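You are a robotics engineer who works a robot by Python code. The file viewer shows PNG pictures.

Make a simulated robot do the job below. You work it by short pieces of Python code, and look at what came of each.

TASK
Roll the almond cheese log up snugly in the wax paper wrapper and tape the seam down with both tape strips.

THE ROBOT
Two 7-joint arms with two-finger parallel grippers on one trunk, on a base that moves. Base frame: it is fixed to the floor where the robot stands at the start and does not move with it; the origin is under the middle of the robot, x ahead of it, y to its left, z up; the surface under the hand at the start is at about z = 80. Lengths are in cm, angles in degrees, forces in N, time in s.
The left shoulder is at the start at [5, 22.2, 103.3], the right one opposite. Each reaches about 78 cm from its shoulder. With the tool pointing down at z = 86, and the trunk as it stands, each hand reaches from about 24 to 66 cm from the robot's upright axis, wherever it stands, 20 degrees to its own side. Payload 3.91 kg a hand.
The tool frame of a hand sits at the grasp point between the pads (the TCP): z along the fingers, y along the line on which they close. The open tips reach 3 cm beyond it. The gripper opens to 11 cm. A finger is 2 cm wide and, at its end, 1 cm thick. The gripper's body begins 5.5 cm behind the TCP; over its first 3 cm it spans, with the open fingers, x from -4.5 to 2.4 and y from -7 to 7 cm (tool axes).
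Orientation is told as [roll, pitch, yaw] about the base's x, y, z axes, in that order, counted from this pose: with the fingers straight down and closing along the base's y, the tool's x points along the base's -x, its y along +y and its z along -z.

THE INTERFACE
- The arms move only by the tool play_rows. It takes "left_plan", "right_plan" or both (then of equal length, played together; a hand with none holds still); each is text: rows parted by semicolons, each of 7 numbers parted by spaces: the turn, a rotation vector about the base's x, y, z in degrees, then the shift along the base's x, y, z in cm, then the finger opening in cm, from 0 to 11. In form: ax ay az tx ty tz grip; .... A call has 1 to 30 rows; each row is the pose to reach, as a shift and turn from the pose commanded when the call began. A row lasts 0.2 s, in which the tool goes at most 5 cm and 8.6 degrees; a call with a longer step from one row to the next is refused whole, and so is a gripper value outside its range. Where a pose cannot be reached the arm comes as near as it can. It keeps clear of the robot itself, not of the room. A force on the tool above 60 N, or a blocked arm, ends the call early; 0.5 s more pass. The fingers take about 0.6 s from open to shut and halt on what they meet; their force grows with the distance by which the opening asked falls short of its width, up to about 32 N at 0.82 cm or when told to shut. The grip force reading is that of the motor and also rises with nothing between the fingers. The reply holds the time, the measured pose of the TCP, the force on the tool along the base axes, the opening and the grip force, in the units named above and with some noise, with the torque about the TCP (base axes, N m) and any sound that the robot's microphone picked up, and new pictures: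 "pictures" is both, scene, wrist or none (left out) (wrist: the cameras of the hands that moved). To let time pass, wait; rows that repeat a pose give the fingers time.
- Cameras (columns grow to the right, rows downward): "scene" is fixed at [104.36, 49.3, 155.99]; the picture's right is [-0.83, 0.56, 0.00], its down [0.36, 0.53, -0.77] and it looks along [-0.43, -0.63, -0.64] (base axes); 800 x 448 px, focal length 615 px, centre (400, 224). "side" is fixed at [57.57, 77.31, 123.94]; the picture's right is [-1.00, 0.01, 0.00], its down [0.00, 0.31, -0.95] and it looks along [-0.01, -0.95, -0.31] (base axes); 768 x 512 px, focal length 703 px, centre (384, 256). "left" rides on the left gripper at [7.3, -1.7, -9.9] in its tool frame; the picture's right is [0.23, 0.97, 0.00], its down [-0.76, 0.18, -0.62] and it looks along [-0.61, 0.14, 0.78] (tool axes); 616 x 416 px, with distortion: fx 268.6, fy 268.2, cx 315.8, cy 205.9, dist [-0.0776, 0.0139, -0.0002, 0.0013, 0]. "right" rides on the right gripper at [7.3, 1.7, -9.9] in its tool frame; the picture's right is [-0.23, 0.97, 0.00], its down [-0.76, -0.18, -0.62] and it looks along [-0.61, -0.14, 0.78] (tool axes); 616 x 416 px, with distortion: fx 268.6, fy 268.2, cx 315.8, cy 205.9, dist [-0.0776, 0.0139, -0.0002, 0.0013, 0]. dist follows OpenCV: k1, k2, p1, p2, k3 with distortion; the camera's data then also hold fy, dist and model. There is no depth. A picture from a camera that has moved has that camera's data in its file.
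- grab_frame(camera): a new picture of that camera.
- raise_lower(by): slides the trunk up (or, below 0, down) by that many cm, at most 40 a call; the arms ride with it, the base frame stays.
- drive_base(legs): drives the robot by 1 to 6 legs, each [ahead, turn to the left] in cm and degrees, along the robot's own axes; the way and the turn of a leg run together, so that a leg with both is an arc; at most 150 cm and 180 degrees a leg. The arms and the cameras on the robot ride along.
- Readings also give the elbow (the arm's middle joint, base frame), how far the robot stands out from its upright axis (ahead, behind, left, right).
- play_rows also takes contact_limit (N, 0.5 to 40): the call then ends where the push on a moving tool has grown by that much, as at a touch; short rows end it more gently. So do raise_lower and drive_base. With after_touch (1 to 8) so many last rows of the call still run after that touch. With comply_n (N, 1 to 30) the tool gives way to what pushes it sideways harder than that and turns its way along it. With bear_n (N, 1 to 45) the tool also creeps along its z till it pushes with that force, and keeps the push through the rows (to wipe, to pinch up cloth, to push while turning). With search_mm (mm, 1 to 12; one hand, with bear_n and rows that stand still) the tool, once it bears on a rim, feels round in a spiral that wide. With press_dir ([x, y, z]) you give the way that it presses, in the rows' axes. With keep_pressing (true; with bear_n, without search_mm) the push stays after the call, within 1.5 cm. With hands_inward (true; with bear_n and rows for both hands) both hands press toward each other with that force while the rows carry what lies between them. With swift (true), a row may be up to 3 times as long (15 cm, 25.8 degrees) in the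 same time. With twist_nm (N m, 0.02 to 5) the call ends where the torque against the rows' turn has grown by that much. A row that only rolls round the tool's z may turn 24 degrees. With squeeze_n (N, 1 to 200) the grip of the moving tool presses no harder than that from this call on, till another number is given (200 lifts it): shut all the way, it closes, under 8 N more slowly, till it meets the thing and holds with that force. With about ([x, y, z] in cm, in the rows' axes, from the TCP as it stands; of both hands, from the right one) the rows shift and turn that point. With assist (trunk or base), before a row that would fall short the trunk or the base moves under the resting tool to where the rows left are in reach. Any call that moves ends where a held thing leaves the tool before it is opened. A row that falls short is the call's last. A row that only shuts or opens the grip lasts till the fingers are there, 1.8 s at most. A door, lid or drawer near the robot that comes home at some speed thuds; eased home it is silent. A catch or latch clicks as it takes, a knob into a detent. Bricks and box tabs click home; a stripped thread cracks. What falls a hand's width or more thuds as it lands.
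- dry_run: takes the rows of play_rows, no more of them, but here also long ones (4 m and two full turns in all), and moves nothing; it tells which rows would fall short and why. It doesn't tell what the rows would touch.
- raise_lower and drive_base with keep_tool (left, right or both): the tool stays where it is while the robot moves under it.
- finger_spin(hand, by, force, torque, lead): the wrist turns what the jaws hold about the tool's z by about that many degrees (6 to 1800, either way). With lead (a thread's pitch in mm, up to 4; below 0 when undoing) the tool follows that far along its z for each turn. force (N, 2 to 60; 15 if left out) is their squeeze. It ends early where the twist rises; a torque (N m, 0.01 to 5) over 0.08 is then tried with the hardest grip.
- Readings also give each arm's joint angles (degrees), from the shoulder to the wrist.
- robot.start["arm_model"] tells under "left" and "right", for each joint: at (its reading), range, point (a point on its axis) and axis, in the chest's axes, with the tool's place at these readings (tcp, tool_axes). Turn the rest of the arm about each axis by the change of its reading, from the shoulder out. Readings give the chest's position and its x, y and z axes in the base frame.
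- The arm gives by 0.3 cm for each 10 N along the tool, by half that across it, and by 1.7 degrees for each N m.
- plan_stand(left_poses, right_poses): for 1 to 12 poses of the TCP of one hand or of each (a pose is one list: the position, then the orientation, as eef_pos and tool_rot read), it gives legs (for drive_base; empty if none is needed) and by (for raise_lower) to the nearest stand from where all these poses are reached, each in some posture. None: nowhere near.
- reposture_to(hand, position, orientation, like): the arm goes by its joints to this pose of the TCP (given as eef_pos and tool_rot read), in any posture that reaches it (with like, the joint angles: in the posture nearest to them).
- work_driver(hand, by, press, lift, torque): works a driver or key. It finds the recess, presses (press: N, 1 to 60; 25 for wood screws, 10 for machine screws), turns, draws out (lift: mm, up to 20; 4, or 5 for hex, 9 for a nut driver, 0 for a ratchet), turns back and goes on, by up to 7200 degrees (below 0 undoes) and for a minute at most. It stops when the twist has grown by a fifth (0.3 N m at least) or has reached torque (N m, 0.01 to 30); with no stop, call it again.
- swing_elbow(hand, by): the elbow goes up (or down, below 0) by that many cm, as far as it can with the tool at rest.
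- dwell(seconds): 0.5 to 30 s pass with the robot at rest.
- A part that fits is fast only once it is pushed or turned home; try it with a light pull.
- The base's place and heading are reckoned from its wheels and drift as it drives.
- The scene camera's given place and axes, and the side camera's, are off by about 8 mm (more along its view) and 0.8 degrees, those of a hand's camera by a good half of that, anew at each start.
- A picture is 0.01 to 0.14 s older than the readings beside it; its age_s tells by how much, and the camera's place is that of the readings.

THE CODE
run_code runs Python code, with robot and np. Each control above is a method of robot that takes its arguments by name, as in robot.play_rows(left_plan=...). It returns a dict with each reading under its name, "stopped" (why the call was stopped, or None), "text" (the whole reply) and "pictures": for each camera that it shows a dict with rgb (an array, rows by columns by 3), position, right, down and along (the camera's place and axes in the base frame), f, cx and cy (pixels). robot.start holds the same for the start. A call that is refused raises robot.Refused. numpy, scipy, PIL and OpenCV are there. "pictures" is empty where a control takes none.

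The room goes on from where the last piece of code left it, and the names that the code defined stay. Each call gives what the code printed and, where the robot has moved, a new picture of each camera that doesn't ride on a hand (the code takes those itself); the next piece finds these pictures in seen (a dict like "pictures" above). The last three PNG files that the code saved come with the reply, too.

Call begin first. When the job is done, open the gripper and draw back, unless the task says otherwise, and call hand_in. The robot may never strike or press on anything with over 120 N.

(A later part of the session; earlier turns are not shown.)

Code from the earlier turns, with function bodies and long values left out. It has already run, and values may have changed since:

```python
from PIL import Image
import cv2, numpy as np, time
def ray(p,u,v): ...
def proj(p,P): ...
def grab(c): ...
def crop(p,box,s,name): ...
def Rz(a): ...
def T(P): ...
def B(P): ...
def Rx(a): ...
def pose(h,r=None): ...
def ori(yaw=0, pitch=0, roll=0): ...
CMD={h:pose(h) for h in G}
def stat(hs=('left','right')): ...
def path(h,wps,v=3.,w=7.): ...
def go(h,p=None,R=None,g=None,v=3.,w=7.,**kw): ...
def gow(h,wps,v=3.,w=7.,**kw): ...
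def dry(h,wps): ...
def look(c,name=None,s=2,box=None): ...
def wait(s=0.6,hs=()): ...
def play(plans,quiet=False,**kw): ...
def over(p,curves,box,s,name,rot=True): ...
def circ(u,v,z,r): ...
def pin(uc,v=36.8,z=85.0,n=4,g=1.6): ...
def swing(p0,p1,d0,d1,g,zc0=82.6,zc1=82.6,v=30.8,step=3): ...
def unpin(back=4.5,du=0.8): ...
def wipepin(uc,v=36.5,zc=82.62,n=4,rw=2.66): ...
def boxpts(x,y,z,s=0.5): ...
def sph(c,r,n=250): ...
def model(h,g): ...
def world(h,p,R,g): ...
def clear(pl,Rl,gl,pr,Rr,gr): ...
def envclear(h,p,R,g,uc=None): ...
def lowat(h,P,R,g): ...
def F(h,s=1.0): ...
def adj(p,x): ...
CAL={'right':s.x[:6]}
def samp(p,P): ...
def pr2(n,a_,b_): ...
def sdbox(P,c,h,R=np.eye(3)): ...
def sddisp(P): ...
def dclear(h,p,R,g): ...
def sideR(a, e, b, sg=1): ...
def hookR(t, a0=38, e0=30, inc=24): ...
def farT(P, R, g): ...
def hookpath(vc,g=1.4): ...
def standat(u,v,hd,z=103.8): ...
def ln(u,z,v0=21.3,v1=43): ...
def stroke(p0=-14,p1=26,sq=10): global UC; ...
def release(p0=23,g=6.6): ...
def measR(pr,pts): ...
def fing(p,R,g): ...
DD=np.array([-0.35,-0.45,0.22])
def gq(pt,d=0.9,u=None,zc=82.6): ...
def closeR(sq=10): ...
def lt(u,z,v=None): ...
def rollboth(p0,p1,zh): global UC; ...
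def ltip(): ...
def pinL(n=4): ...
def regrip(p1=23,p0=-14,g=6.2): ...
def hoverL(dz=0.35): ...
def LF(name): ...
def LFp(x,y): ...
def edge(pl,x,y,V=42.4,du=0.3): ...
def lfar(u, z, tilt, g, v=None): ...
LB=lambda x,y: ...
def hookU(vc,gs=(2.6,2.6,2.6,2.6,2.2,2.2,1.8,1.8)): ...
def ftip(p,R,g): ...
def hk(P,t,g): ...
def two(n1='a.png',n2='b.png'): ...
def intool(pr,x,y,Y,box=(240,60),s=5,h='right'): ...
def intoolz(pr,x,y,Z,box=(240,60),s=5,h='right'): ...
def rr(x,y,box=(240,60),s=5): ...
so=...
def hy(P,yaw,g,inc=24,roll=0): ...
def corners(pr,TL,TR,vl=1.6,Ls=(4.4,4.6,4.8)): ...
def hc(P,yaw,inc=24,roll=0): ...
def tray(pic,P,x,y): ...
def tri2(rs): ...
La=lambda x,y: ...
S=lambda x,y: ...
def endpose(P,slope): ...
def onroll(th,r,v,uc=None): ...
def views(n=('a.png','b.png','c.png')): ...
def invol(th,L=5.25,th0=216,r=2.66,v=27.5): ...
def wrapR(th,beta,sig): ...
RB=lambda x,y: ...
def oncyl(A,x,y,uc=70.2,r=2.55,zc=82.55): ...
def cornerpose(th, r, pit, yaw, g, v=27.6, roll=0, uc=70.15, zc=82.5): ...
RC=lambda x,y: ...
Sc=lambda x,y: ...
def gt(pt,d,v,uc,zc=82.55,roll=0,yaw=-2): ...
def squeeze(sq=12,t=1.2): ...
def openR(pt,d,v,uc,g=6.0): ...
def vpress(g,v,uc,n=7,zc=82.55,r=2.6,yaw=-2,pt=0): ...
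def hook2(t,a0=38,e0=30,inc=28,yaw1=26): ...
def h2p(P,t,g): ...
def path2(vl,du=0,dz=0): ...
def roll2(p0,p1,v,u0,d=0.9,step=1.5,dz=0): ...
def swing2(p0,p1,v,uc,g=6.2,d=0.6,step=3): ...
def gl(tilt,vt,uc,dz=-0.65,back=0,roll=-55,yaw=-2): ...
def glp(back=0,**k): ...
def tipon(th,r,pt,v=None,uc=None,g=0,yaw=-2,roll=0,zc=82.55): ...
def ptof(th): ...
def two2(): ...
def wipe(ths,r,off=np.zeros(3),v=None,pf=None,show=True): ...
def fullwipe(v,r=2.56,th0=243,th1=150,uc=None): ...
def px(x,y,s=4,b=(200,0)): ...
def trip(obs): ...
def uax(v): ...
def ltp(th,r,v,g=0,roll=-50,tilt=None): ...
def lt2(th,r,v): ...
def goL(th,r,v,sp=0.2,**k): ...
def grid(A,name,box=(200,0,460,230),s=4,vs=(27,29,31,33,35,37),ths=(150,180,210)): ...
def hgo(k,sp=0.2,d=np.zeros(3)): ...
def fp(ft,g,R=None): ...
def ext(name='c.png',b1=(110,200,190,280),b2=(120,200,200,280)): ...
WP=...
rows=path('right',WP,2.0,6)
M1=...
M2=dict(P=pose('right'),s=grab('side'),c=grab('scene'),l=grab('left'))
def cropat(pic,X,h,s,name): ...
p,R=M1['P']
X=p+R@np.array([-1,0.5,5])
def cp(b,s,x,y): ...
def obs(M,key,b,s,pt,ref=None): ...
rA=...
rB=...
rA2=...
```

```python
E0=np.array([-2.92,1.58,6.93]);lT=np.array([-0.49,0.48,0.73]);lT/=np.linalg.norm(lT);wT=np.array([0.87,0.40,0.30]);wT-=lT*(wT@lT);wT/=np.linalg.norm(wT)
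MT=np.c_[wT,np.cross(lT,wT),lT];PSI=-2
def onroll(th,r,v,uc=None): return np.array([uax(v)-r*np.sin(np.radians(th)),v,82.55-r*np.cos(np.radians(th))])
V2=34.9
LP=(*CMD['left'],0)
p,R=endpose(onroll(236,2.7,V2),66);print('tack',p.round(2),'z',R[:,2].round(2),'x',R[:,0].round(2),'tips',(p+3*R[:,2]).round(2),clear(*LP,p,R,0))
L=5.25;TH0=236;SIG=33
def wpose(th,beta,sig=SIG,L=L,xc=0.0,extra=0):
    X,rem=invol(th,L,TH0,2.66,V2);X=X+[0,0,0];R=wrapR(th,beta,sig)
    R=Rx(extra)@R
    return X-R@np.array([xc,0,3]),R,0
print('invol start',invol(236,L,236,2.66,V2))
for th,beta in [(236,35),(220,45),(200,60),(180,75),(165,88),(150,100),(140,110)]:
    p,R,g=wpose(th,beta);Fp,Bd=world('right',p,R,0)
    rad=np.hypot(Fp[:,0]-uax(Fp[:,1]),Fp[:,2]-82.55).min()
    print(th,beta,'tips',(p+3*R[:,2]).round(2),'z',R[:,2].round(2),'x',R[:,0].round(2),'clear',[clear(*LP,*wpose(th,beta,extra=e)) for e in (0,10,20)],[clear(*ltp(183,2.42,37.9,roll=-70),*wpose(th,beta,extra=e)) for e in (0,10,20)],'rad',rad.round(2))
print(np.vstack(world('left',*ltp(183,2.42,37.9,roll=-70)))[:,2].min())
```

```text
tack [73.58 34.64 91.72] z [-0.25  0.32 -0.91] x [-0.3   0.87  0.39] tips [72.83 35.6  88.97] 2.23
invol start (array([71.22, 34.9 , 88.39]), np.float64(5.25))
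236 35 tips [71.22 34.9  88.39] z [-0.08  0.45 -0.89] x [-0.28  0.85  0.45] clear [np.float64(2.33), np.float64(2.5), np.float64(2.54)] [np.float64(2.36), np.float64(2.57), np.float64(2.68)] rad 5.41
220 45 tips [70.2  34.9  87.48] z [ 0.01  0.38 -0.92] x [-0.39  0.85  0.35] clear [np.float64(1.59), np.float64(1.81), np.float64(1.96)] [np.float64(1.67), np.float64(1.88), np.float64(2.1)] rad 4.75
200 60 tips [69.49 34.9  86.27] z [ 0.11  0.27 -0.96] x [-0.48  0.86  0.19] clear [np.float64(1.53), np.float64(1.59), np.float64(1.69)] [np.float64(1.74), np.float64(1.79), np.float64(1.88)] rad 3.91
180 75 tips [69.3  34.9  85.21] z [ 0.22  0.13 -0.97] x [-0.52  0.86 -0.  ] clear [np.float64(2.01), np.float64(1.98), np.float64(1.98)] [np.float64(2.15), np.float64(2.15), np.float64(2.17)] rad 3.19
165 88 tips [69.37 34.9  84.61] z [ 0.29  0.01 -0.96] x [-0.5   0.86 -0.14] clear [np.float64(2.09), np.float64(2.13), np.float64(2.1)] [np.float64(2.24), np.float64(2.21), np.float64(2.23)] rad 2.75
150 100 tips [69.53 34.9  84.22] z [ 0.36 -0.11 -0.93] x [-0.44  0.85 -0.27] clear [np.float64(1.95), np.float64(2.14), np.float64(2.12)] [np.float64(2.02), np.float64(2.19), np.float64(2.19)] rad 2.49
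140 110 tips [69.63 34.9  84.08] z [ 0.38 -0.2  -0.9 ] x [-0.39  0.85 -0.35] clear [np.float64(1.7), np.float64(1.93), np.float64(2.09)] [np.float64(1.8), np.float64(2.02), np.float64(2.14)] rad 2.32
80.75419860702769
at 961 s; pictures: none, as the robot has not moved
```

```python
offR=np.array([0.08,0.08,0.2])
def tackpose(r,th=236,v=V2,sl=66):
    p,R=endpose(onroll(th,r,v),sl);return p+offR,R,0
w0=tackpose(7.0,v=31);w1=tackpose(4.0)
rows=path('right',[(w0[0]+[0,0,2],w0[1],0),w0,w1],1.0,4);print(min(clear(*LP,*w) for w in rows))
dry('right',[w0[:2],w1[:2],tackpose(2.6)[:2]]+[wpose(th,b)[:2] for th,b in [(220,45),(200,60),(180,75),(165,88),(150,100)]])
gow('right',[(w0[0]+[0,0,2],w0[1],0),w0],v=1.2,w=5,quiet=True);go('right',*w1,v=0.5,quiet=True);wait(0.6,['right'])
def four(name='a.png'):
    pr=look('right',name,5,(240,60,440,260));pl=grab('left');crop(pl,(290,120,430,260),7,'b.png');Image.open('b.png').rotate(180).save('b.png')
    ext('c.png',(330,368,410,448),(120,350,220,450));return pr,pl
pr,pl=four()
```

```text
3.2
every row is in reach
right p [74.68 34.58 92.42] z [-0.26  0.31 -0.91] y [ 0.92  0.37 -0.13] F [ 0.48 -0.15 -0.5 ] gap 0.15 gf 31.8 err [-0.06 -0.15 -0.22] q [100  33 -90  87 -61  83 -40]
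at 967 s; pictures: scene, side, a.png, b.png, c.png
```

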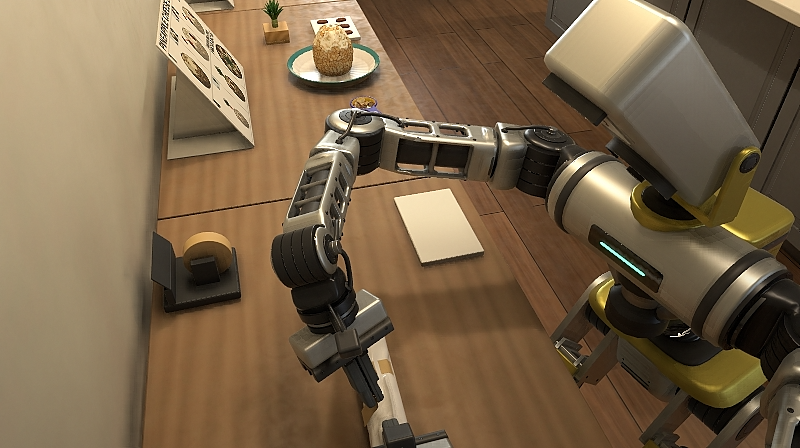

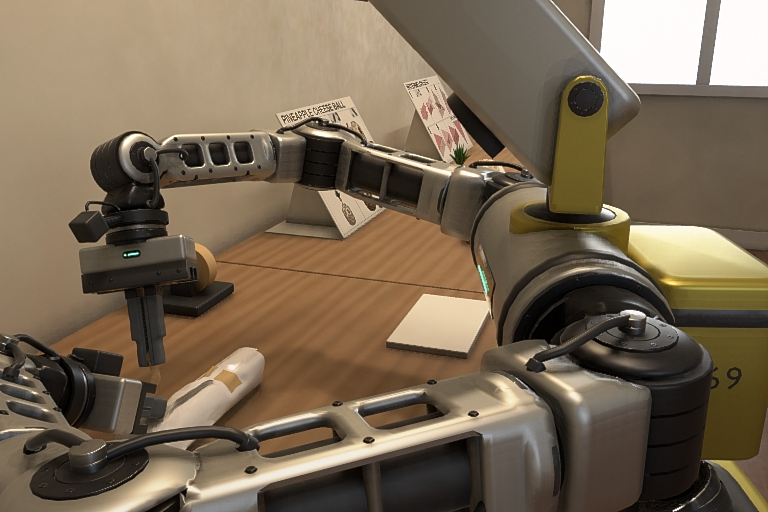

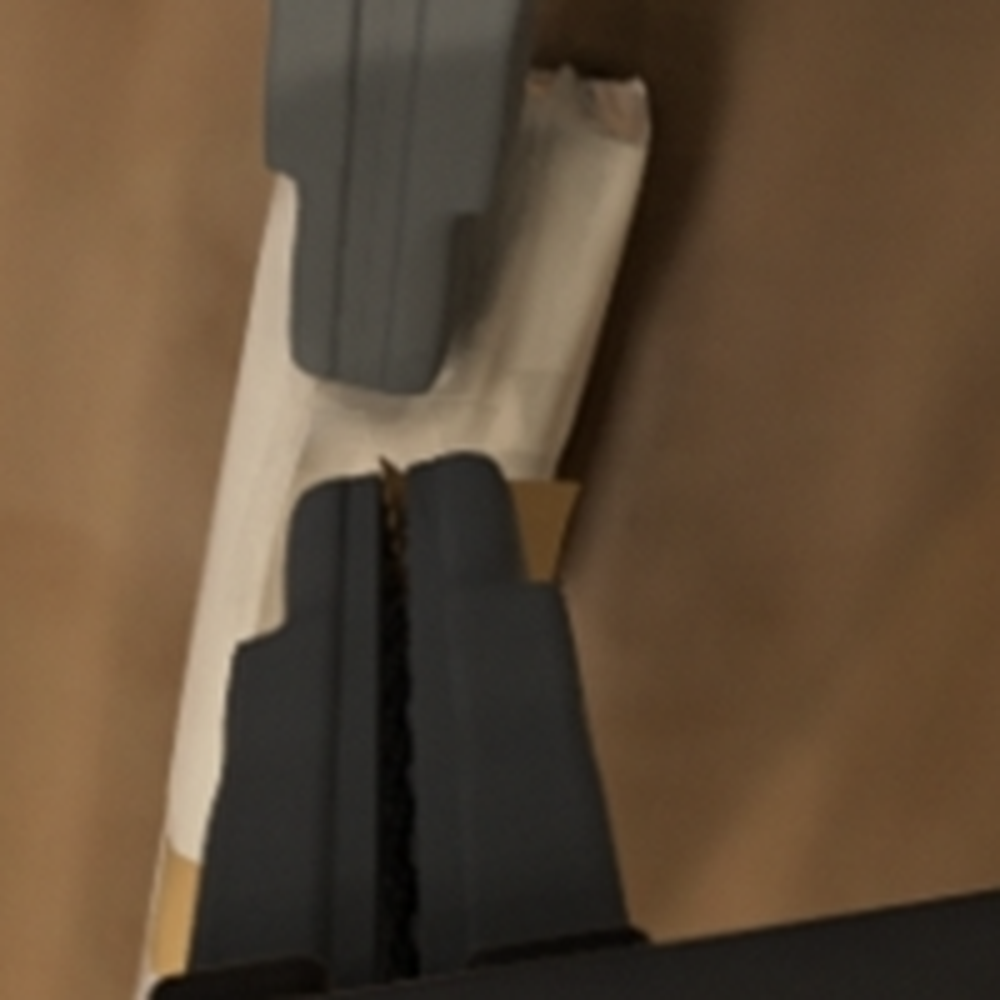

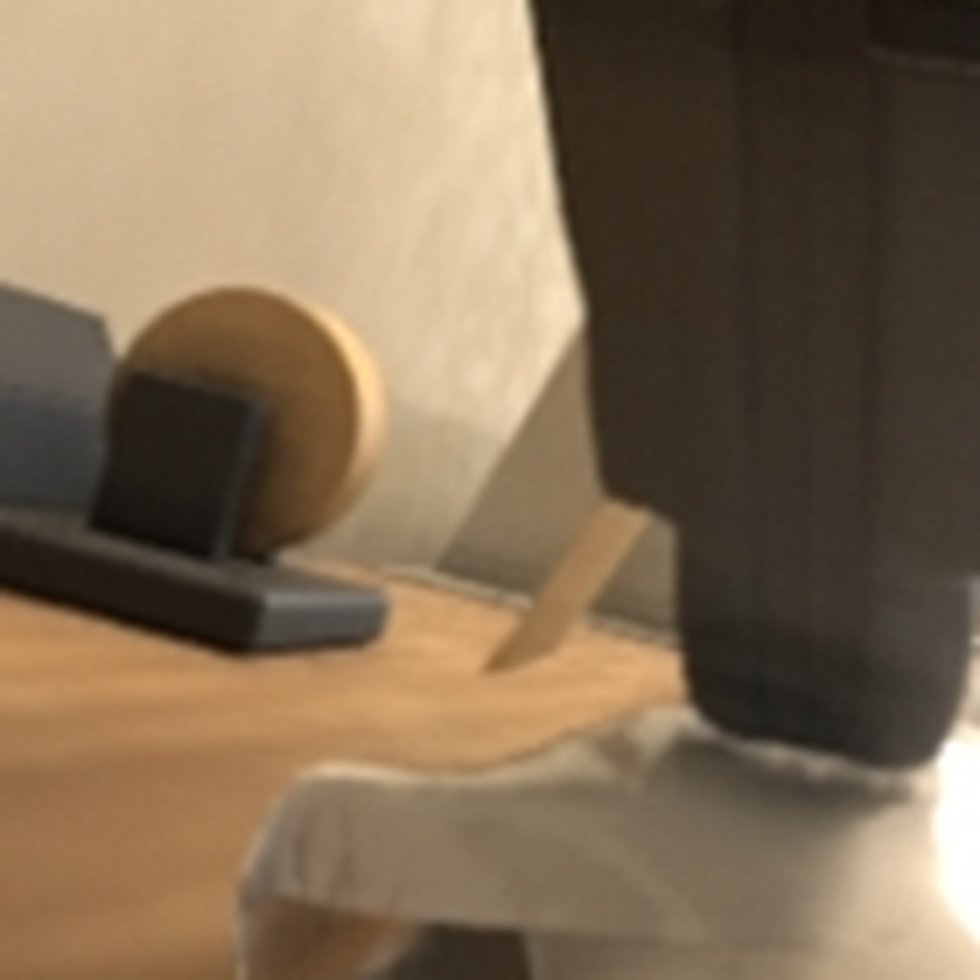

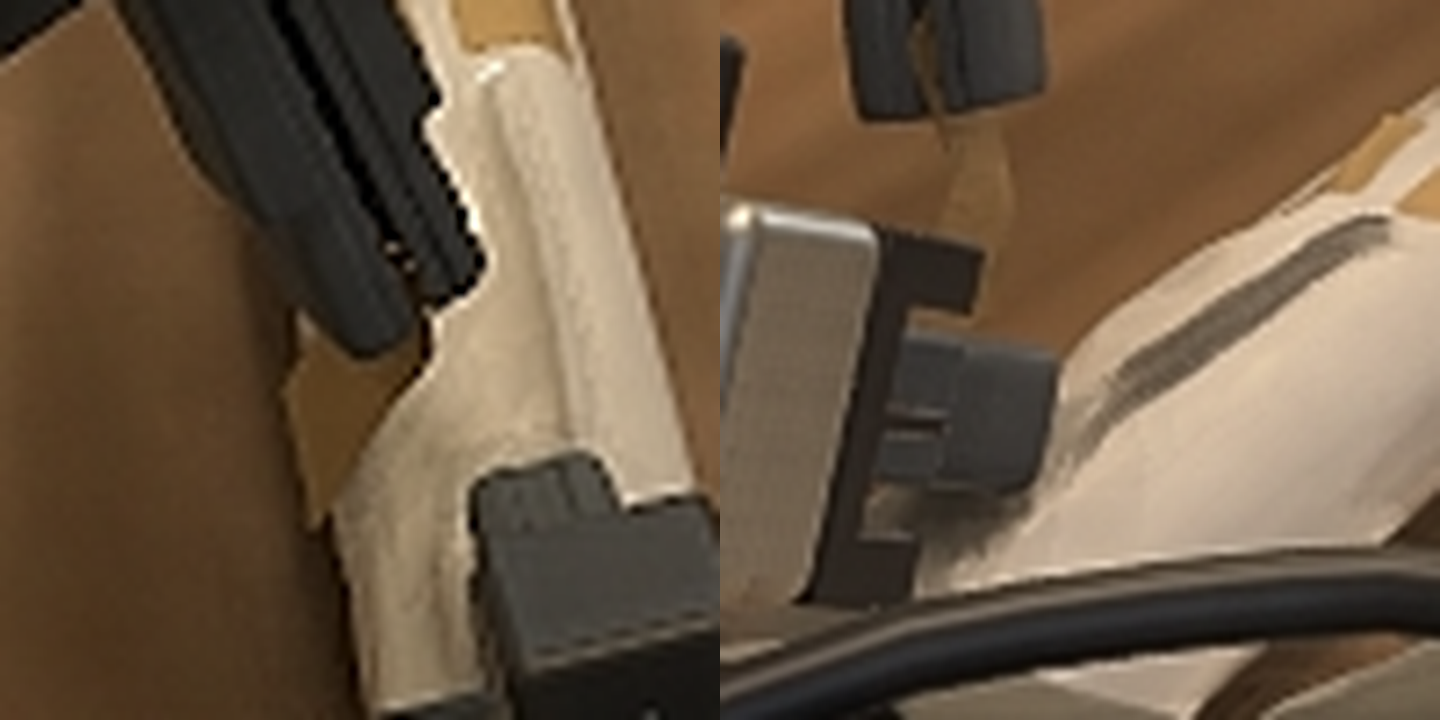

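```python
pc=grab('scene');A=adj(pr,CAL['right']);P=pose('right')
def wr(pic,q): o,r=ray(pic,*q);return T(o),T(r)
def rot180(x,y,n=980): return n-1-x,n-1-y
def cyl(X): du=X[0]-uax(X[1]);dz=X[2]-82.55;return X,'r',round(np.hypot(du,dz),2),'th',round(np.degrees(np.arctan2(-du,-dz))%360)
tipref=P[0]+P[1]@np.array([0.9,0,3]);osc=cp((330,368),9,425,322)-proj(pc,B(np.array([tipref])))[0];print(osc)
ra=[wr(A,cp((240,60),5,580,484)),wr(pl,cp((290,120),7,*rot180(483,672))),wr(pc,cp((330,368),9,313,530)-osc)]
rb=[wr(pl,cp((290,120),7,*rot180(555,652))),wr(pc,cp((330,368),9,287,390)-osc)]
for r_ in (ra,ra[:2],rb):
    X,e=tri2(r_);print(cyl(X),e)
print('model',cyl((P[0]+P[1]@(E0+1.17*wT)).round(2)),cyl((P[0]+P[1]@(E0-1.17*wT)).round(2)))
```

```text
[3.17 9.46]
(array([75.18, 35.78, 84.86]), 'r', np.float64(3.95), 'th', 234) [0.05, 0.12, 0.16]
(array([75.1 , 35.78, 84.89]), 'r', np.float64(3.9), 'th', 233) [0.03, 0.03]
(array([75.09, 33.45, 84.98]), 'r', np.float64(4.01), 'th', 233) [0.13, 0.13]
model (array([75.27, 35.95, 84.75]), 'r', np.float64(3.96), 'th', 236) (array([75.19, 33.61, 84.77]), 'r', np.float64(3.97), 'th', 236)
at 967 s; pictures: none, as the robot has not moved
```

```python
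V2=35.0
offR=np.array([0.08,0.38,0.15])
go('right',*tackpose(3.0,237,V2),v=0.15,quiet=True)
go('right',*tackpose(2.5,237,V2),v=0.08,quiet=True);wait(0.6,['right'])
pr,pl=four('a0.png');import shutil;shutil.copy('b.png','b0.png')
go('right',*tackpose(2.1,237,V2),v=0.08,quiet=True);wait(0.8,['right'])
pr,pl=four('a1.png')
def side2(n1,n2,out):
    a,b=Image.open(n1),Image.open(n2);im=Image.new('RGB',(a.width+b.width,a.height));im.paste(a,(0,0));im.paste(b,(a.width,0));im.resize((1500,int(1500*im.height/im.width)),Image.LANCZOS).save(out)
side2('a0.png','a1.png','a.png');side2('b0.png','b.png','b.png');Image.open('c.png').save('c.png')
```

```text
right p [73.38 35.07 91.57] z [-0.26  0.31 -0.91] y [ 0.92  0.38 -0.13] F [ 0.96 -0.62  0.2 ] gap 0.15 gf 31.9 err [-0.14 -0.05 -0.15] q [100  33 -91  91 -62  81 -37]
right p [73.2  34.98 91.23] z [-0.26  0.31 -0.91] y [ 0.92  0.37 -0.13] F [-0.63 -0.33  0.6 ] gap 0.15 gf 32.1 err [ 0.01 -0.14 -0.27] q [ 99  33 -91  91 -62  80 -37]
at 973 s; pictures: scene, side, a.png, b.png, c.png
```

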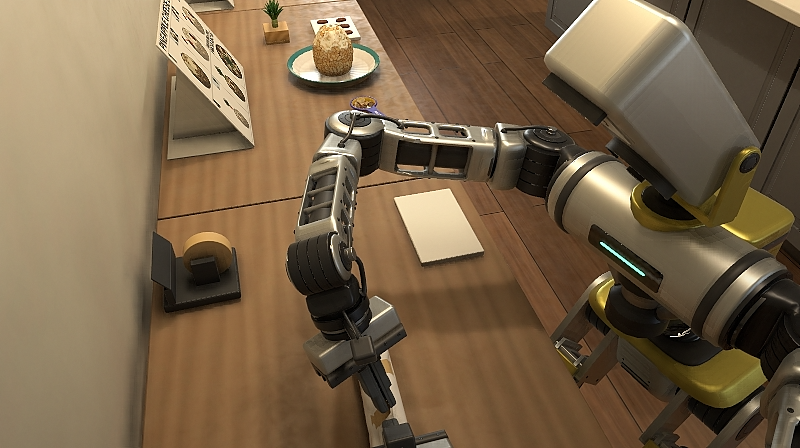

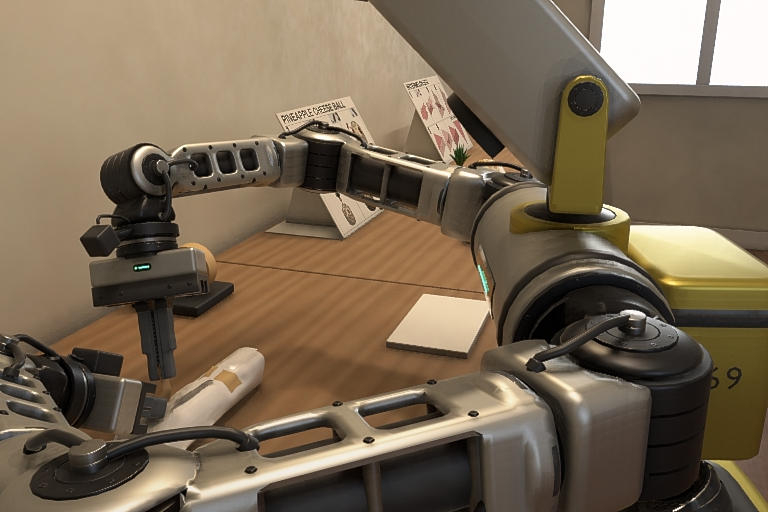

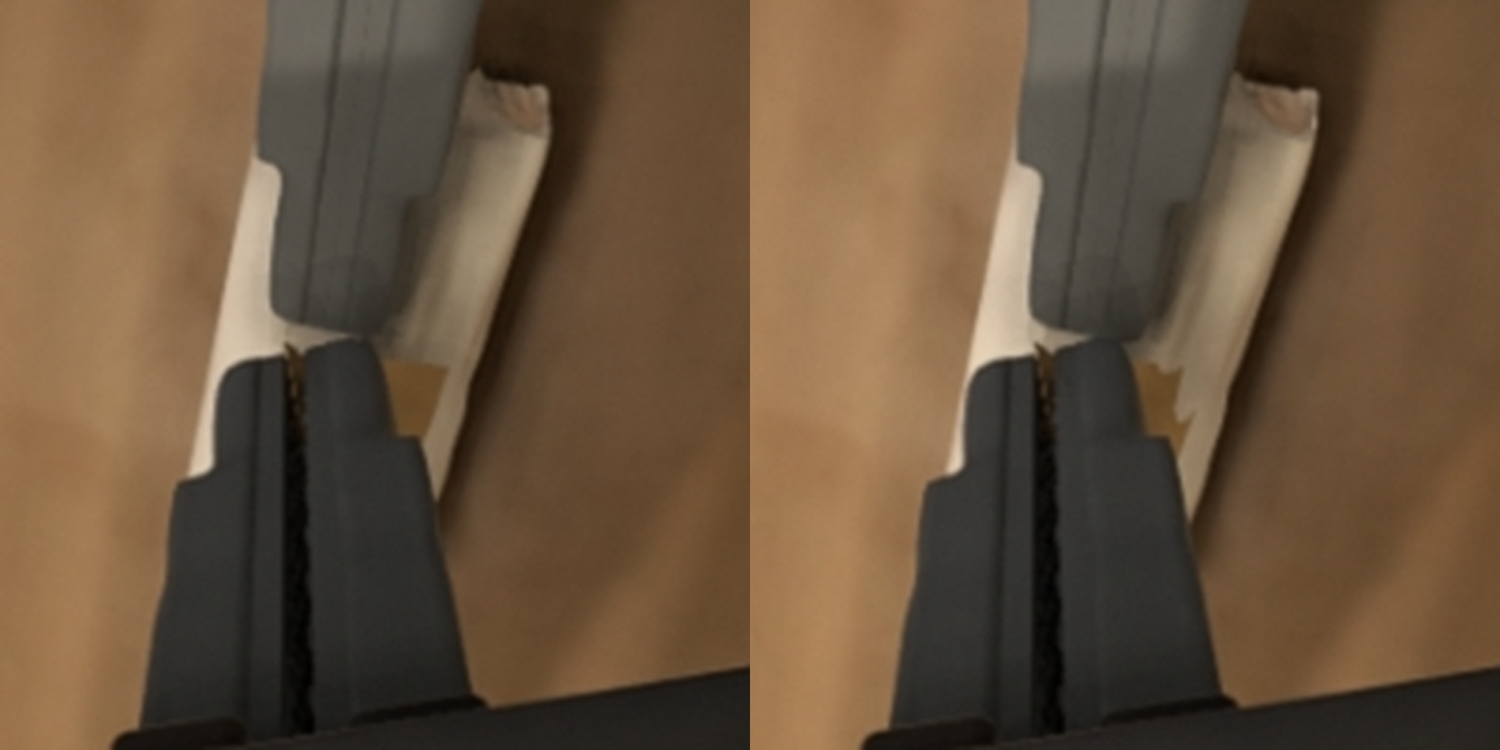

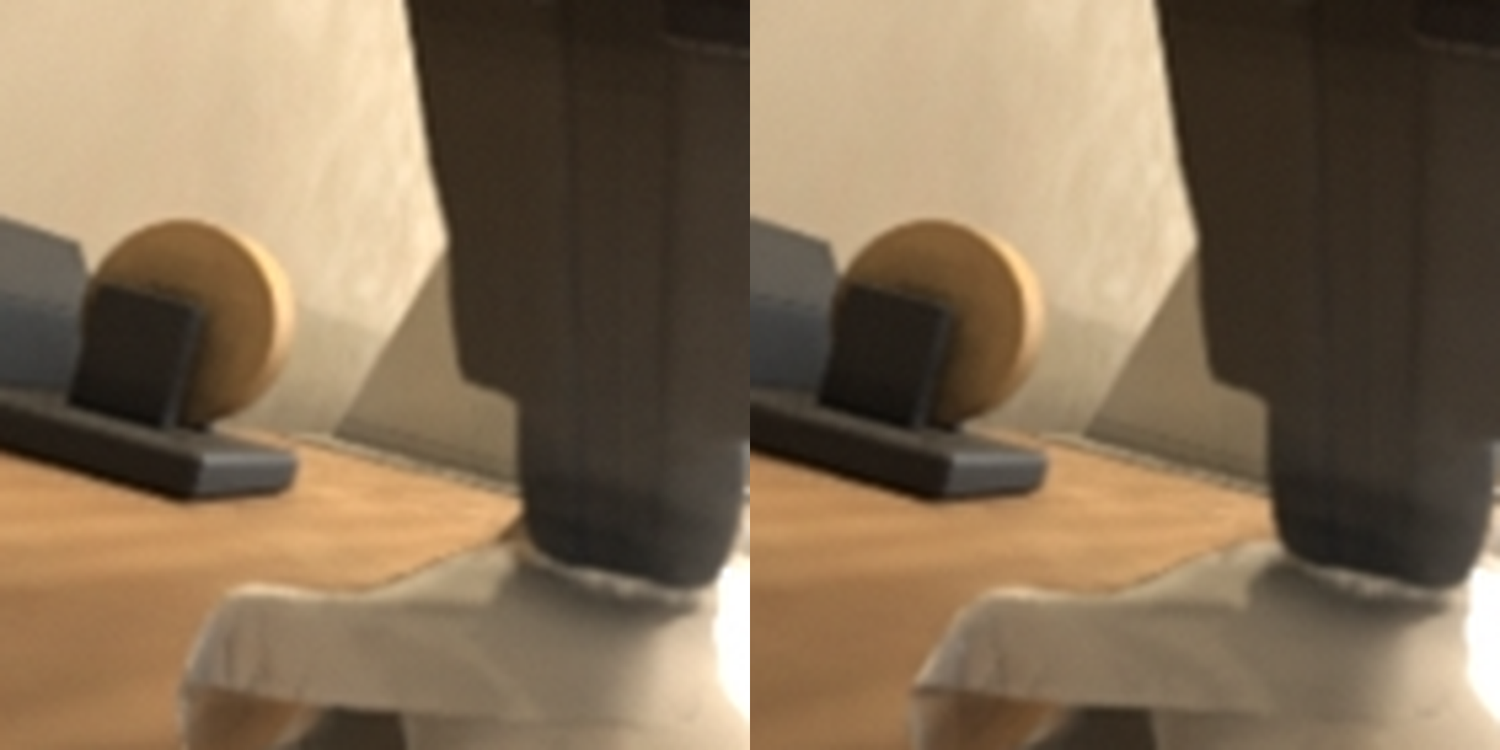

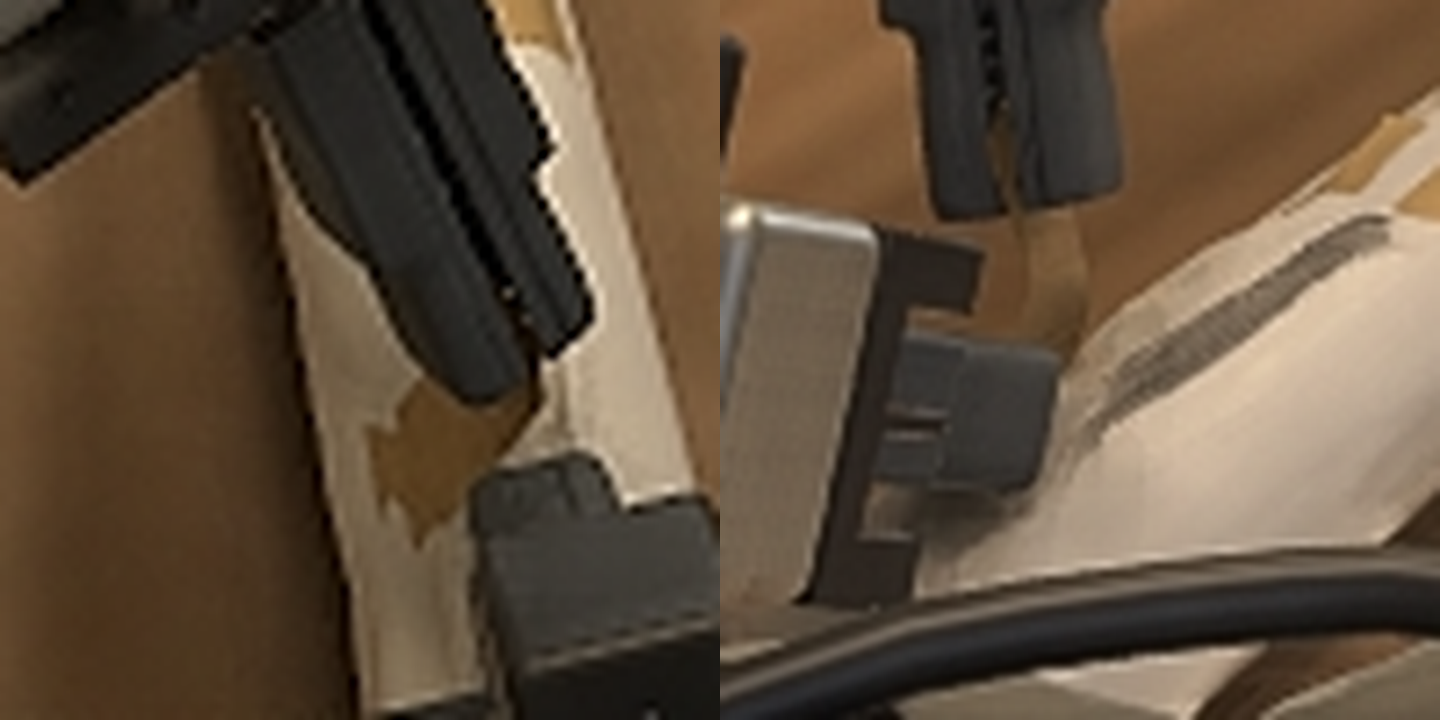

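```python
offW=np.array([0.08,0.12,0.2]);TH0=236
def betaof(th): return float(np.interp(th,[140,150,165,180,200,220,236],[110,100,88,75,60,45,35]))
def wp(th,L,dv=0):
    p,R,g=wpose(th,betaof(th),L=L);return p+offW+[0,dv,0],R,0
def wgo(th0,th1,L,dv0=0,dv1=0,step=2.0):
    n=max(1,int(np.ceil(abs(th1-th0)/step)))
    rows=[wp(th0+(th1-th0)*t,L,dv0+(dv1-dv0)*t) for t in np.arange(1,n+1)/n]
    c=min(clear(*LP,*w) for w in rows[::3]+rows[-1:]);assert c>0.8,c
    play({'right':rows},quiet=True);r=wait(1.0);p,R=pose('right');print(th1,'tips',(p+3*R[:,2]).round(2),'FR',T(r['right_wrist_force']),'FL',T(r['left_wrist_force']),'c',c)
go('right',*wp(236,5.0,0.25),v=0.12,w=1.5,quiet=True);r=wait(0.8,['right'])
pr,pl=four('a0.png');shutil.copy('c.png','c0.png')
wgo(236,215,5.1,0.25,0.1)
pr,pl=four('a1.png');side2('a0.png','a1.png','a.png');Image.open('c0.png').save('b.png');Image.open('c.png').save('c.png')
```

```text
right p [71.65 33.98 90.72] z [-0.08  0.44 -0.89] y [0.96 0.28 0.05] F [ 0.82  2.19 -0.2 ] gap 0.15 gf 31.9 err [-0.02 -0.04 -0.33] q [101  42 -93 108 -72  67 -26]
215 tips [70.21 35.23 87.  ] FR [ 0.73  1.85 -1.1 ] FL [-1.29 -0.56  3.6 ] c 1.31
at 981 s; pictures: scene, side, a.png, b.png, c.png
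```

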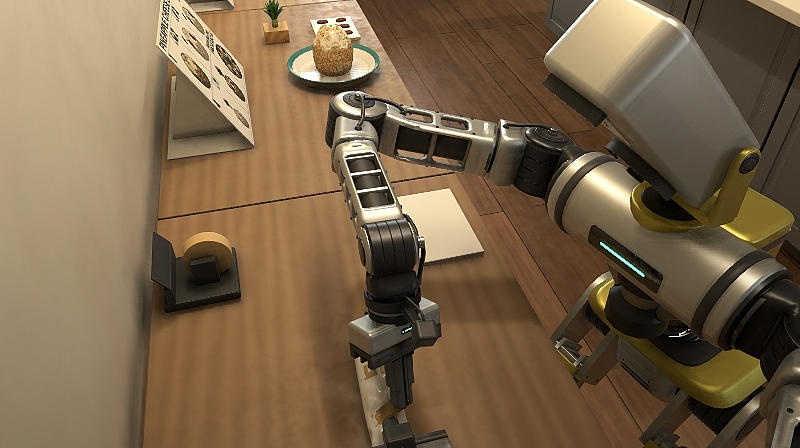

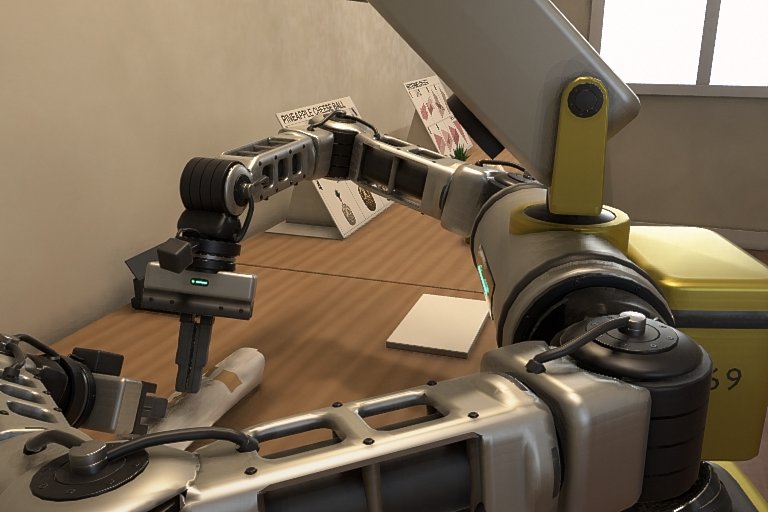

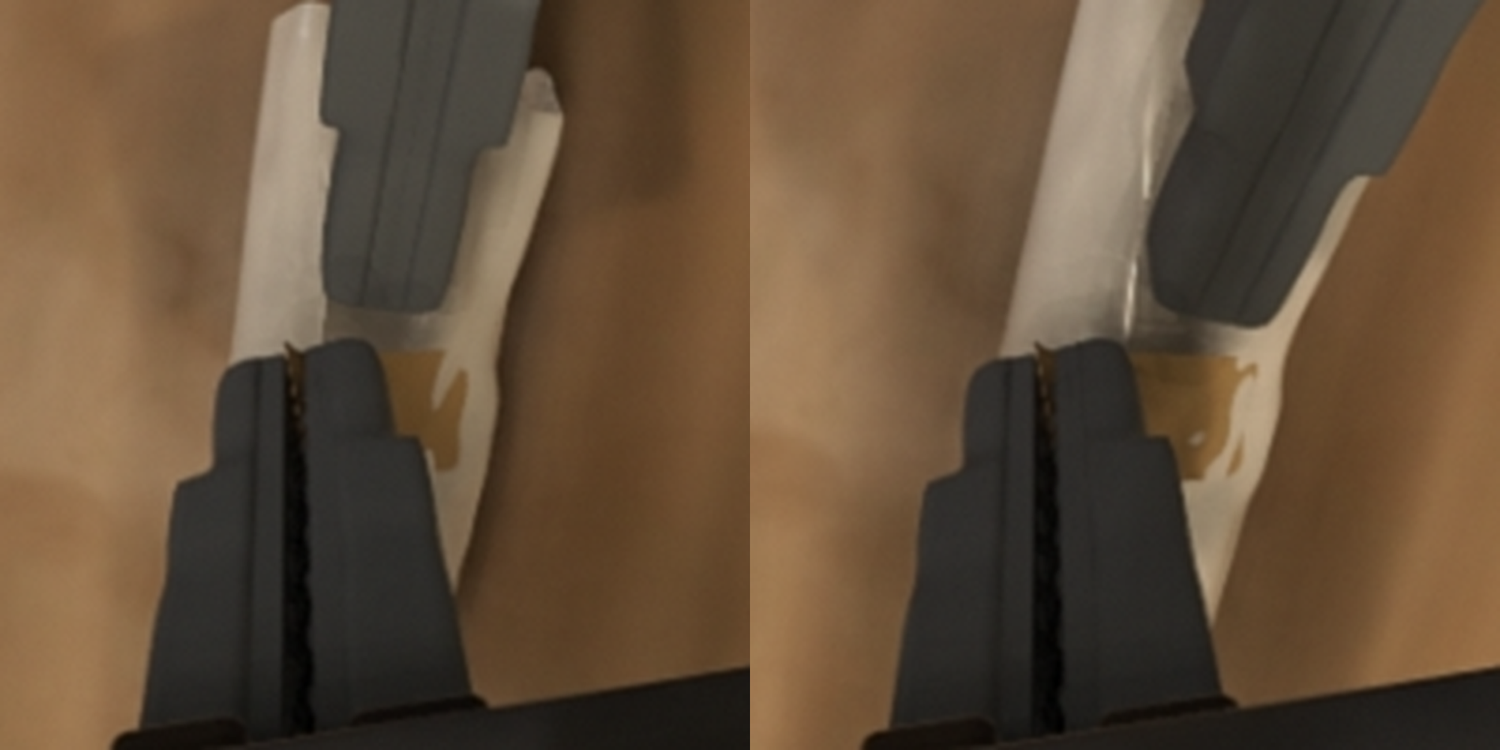

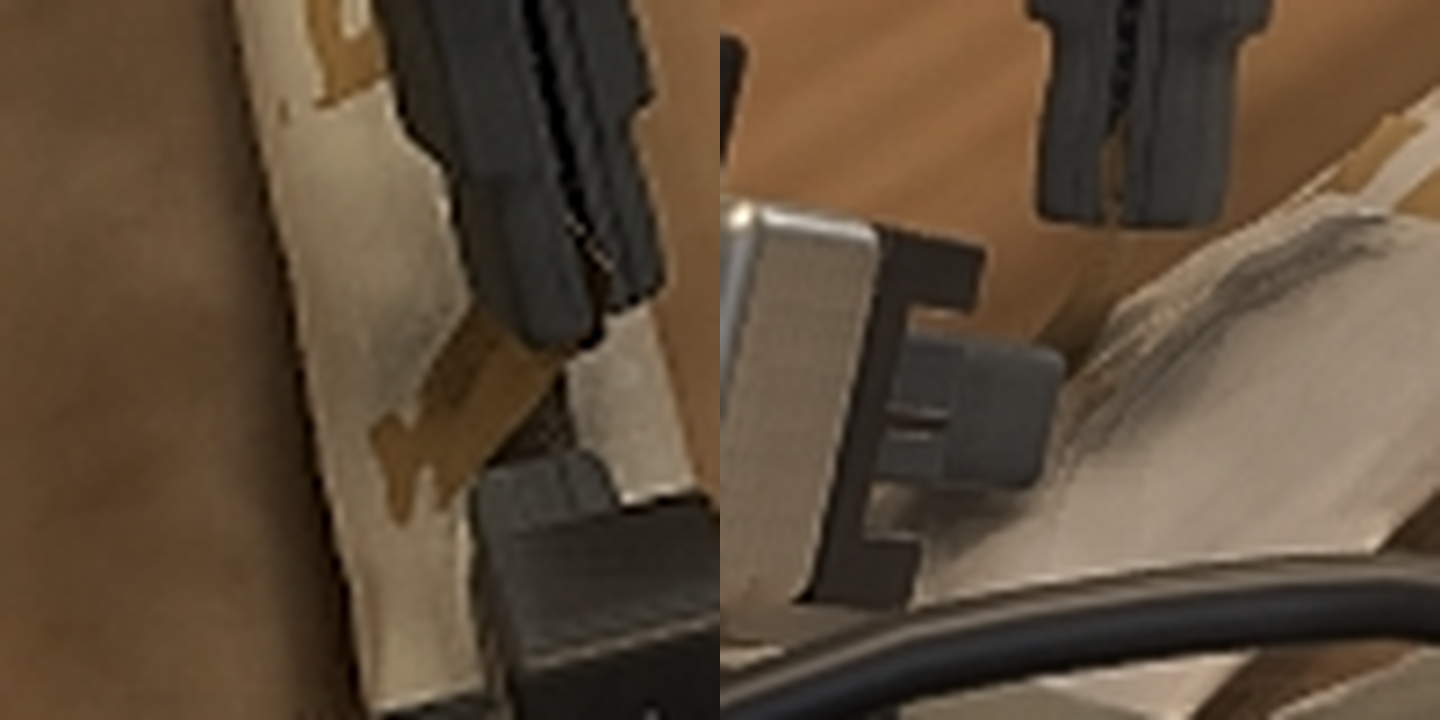

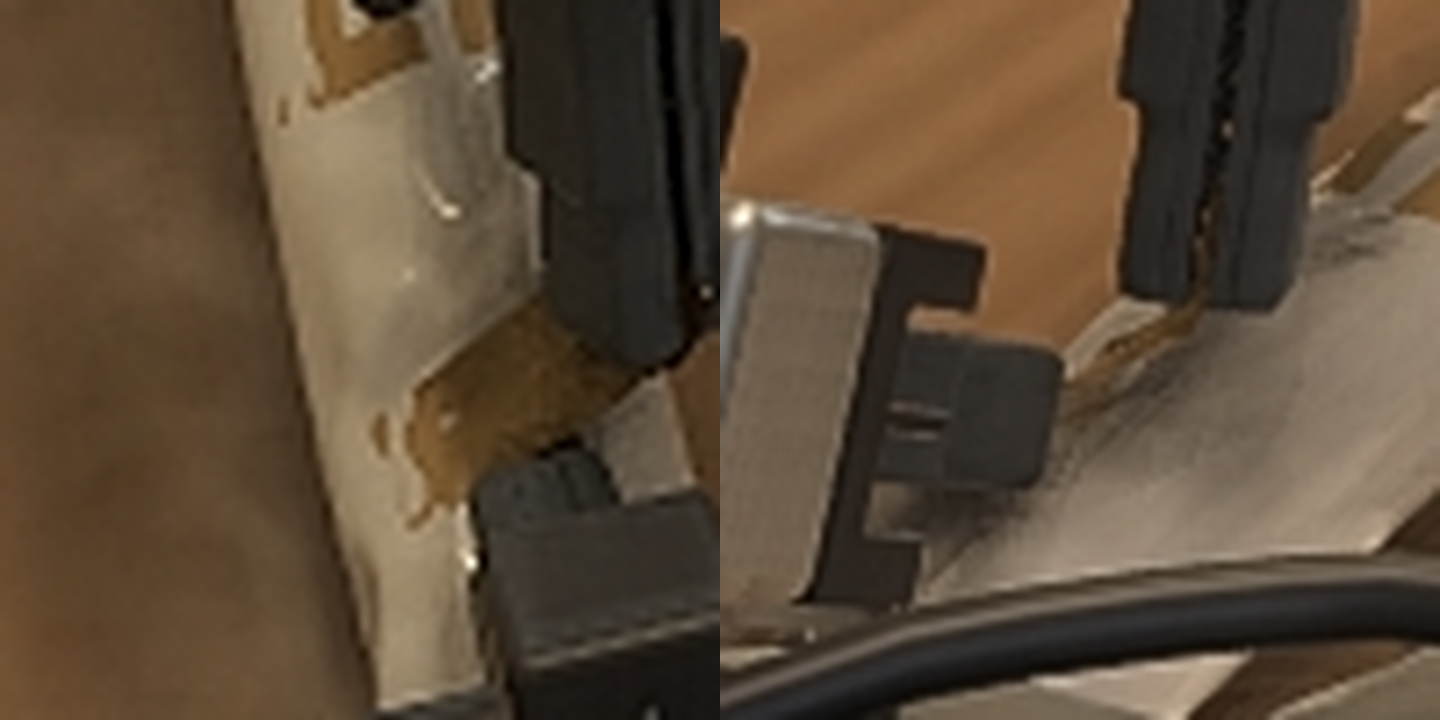

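```python
go('right',*wp(215,5.1,0.4),v=0.08,quiet=True);r=wait(1.5);print(T(r['right_wrist_force']),T(r['left_wrist_force']),clear(*LP,*pose('right'),0))
wgo(215,195,5.1,0.4,0.35)
pr,pl=four('a0.png');shutil.copy('c.png','c0.png')
wgo(195,178,5.1,0.35,0.3)
pr,pl=four('a1.png');side2('a0.png','a1.png','a.png');Image.open('c0.png').save('b.png');Image.open('c.png').save('c.png')
```

```text
[0.36 1.08 0.1 ] [-0.48  0.15  3.  ] 0.92
195 tips [69.55 35.51 86.07] FR [0.57 0.2  0.1 ] FL [ 0.2  -0.88  2.8 ] c 0.99
178 tips [69.48 35.29 85.08] FR [1.83 0.53 1.2 ] FL [-1.76 -0.41  3.5 ] c 1.22
at 990 s; pictures: scene, side, a.png, b.png, c.png
```

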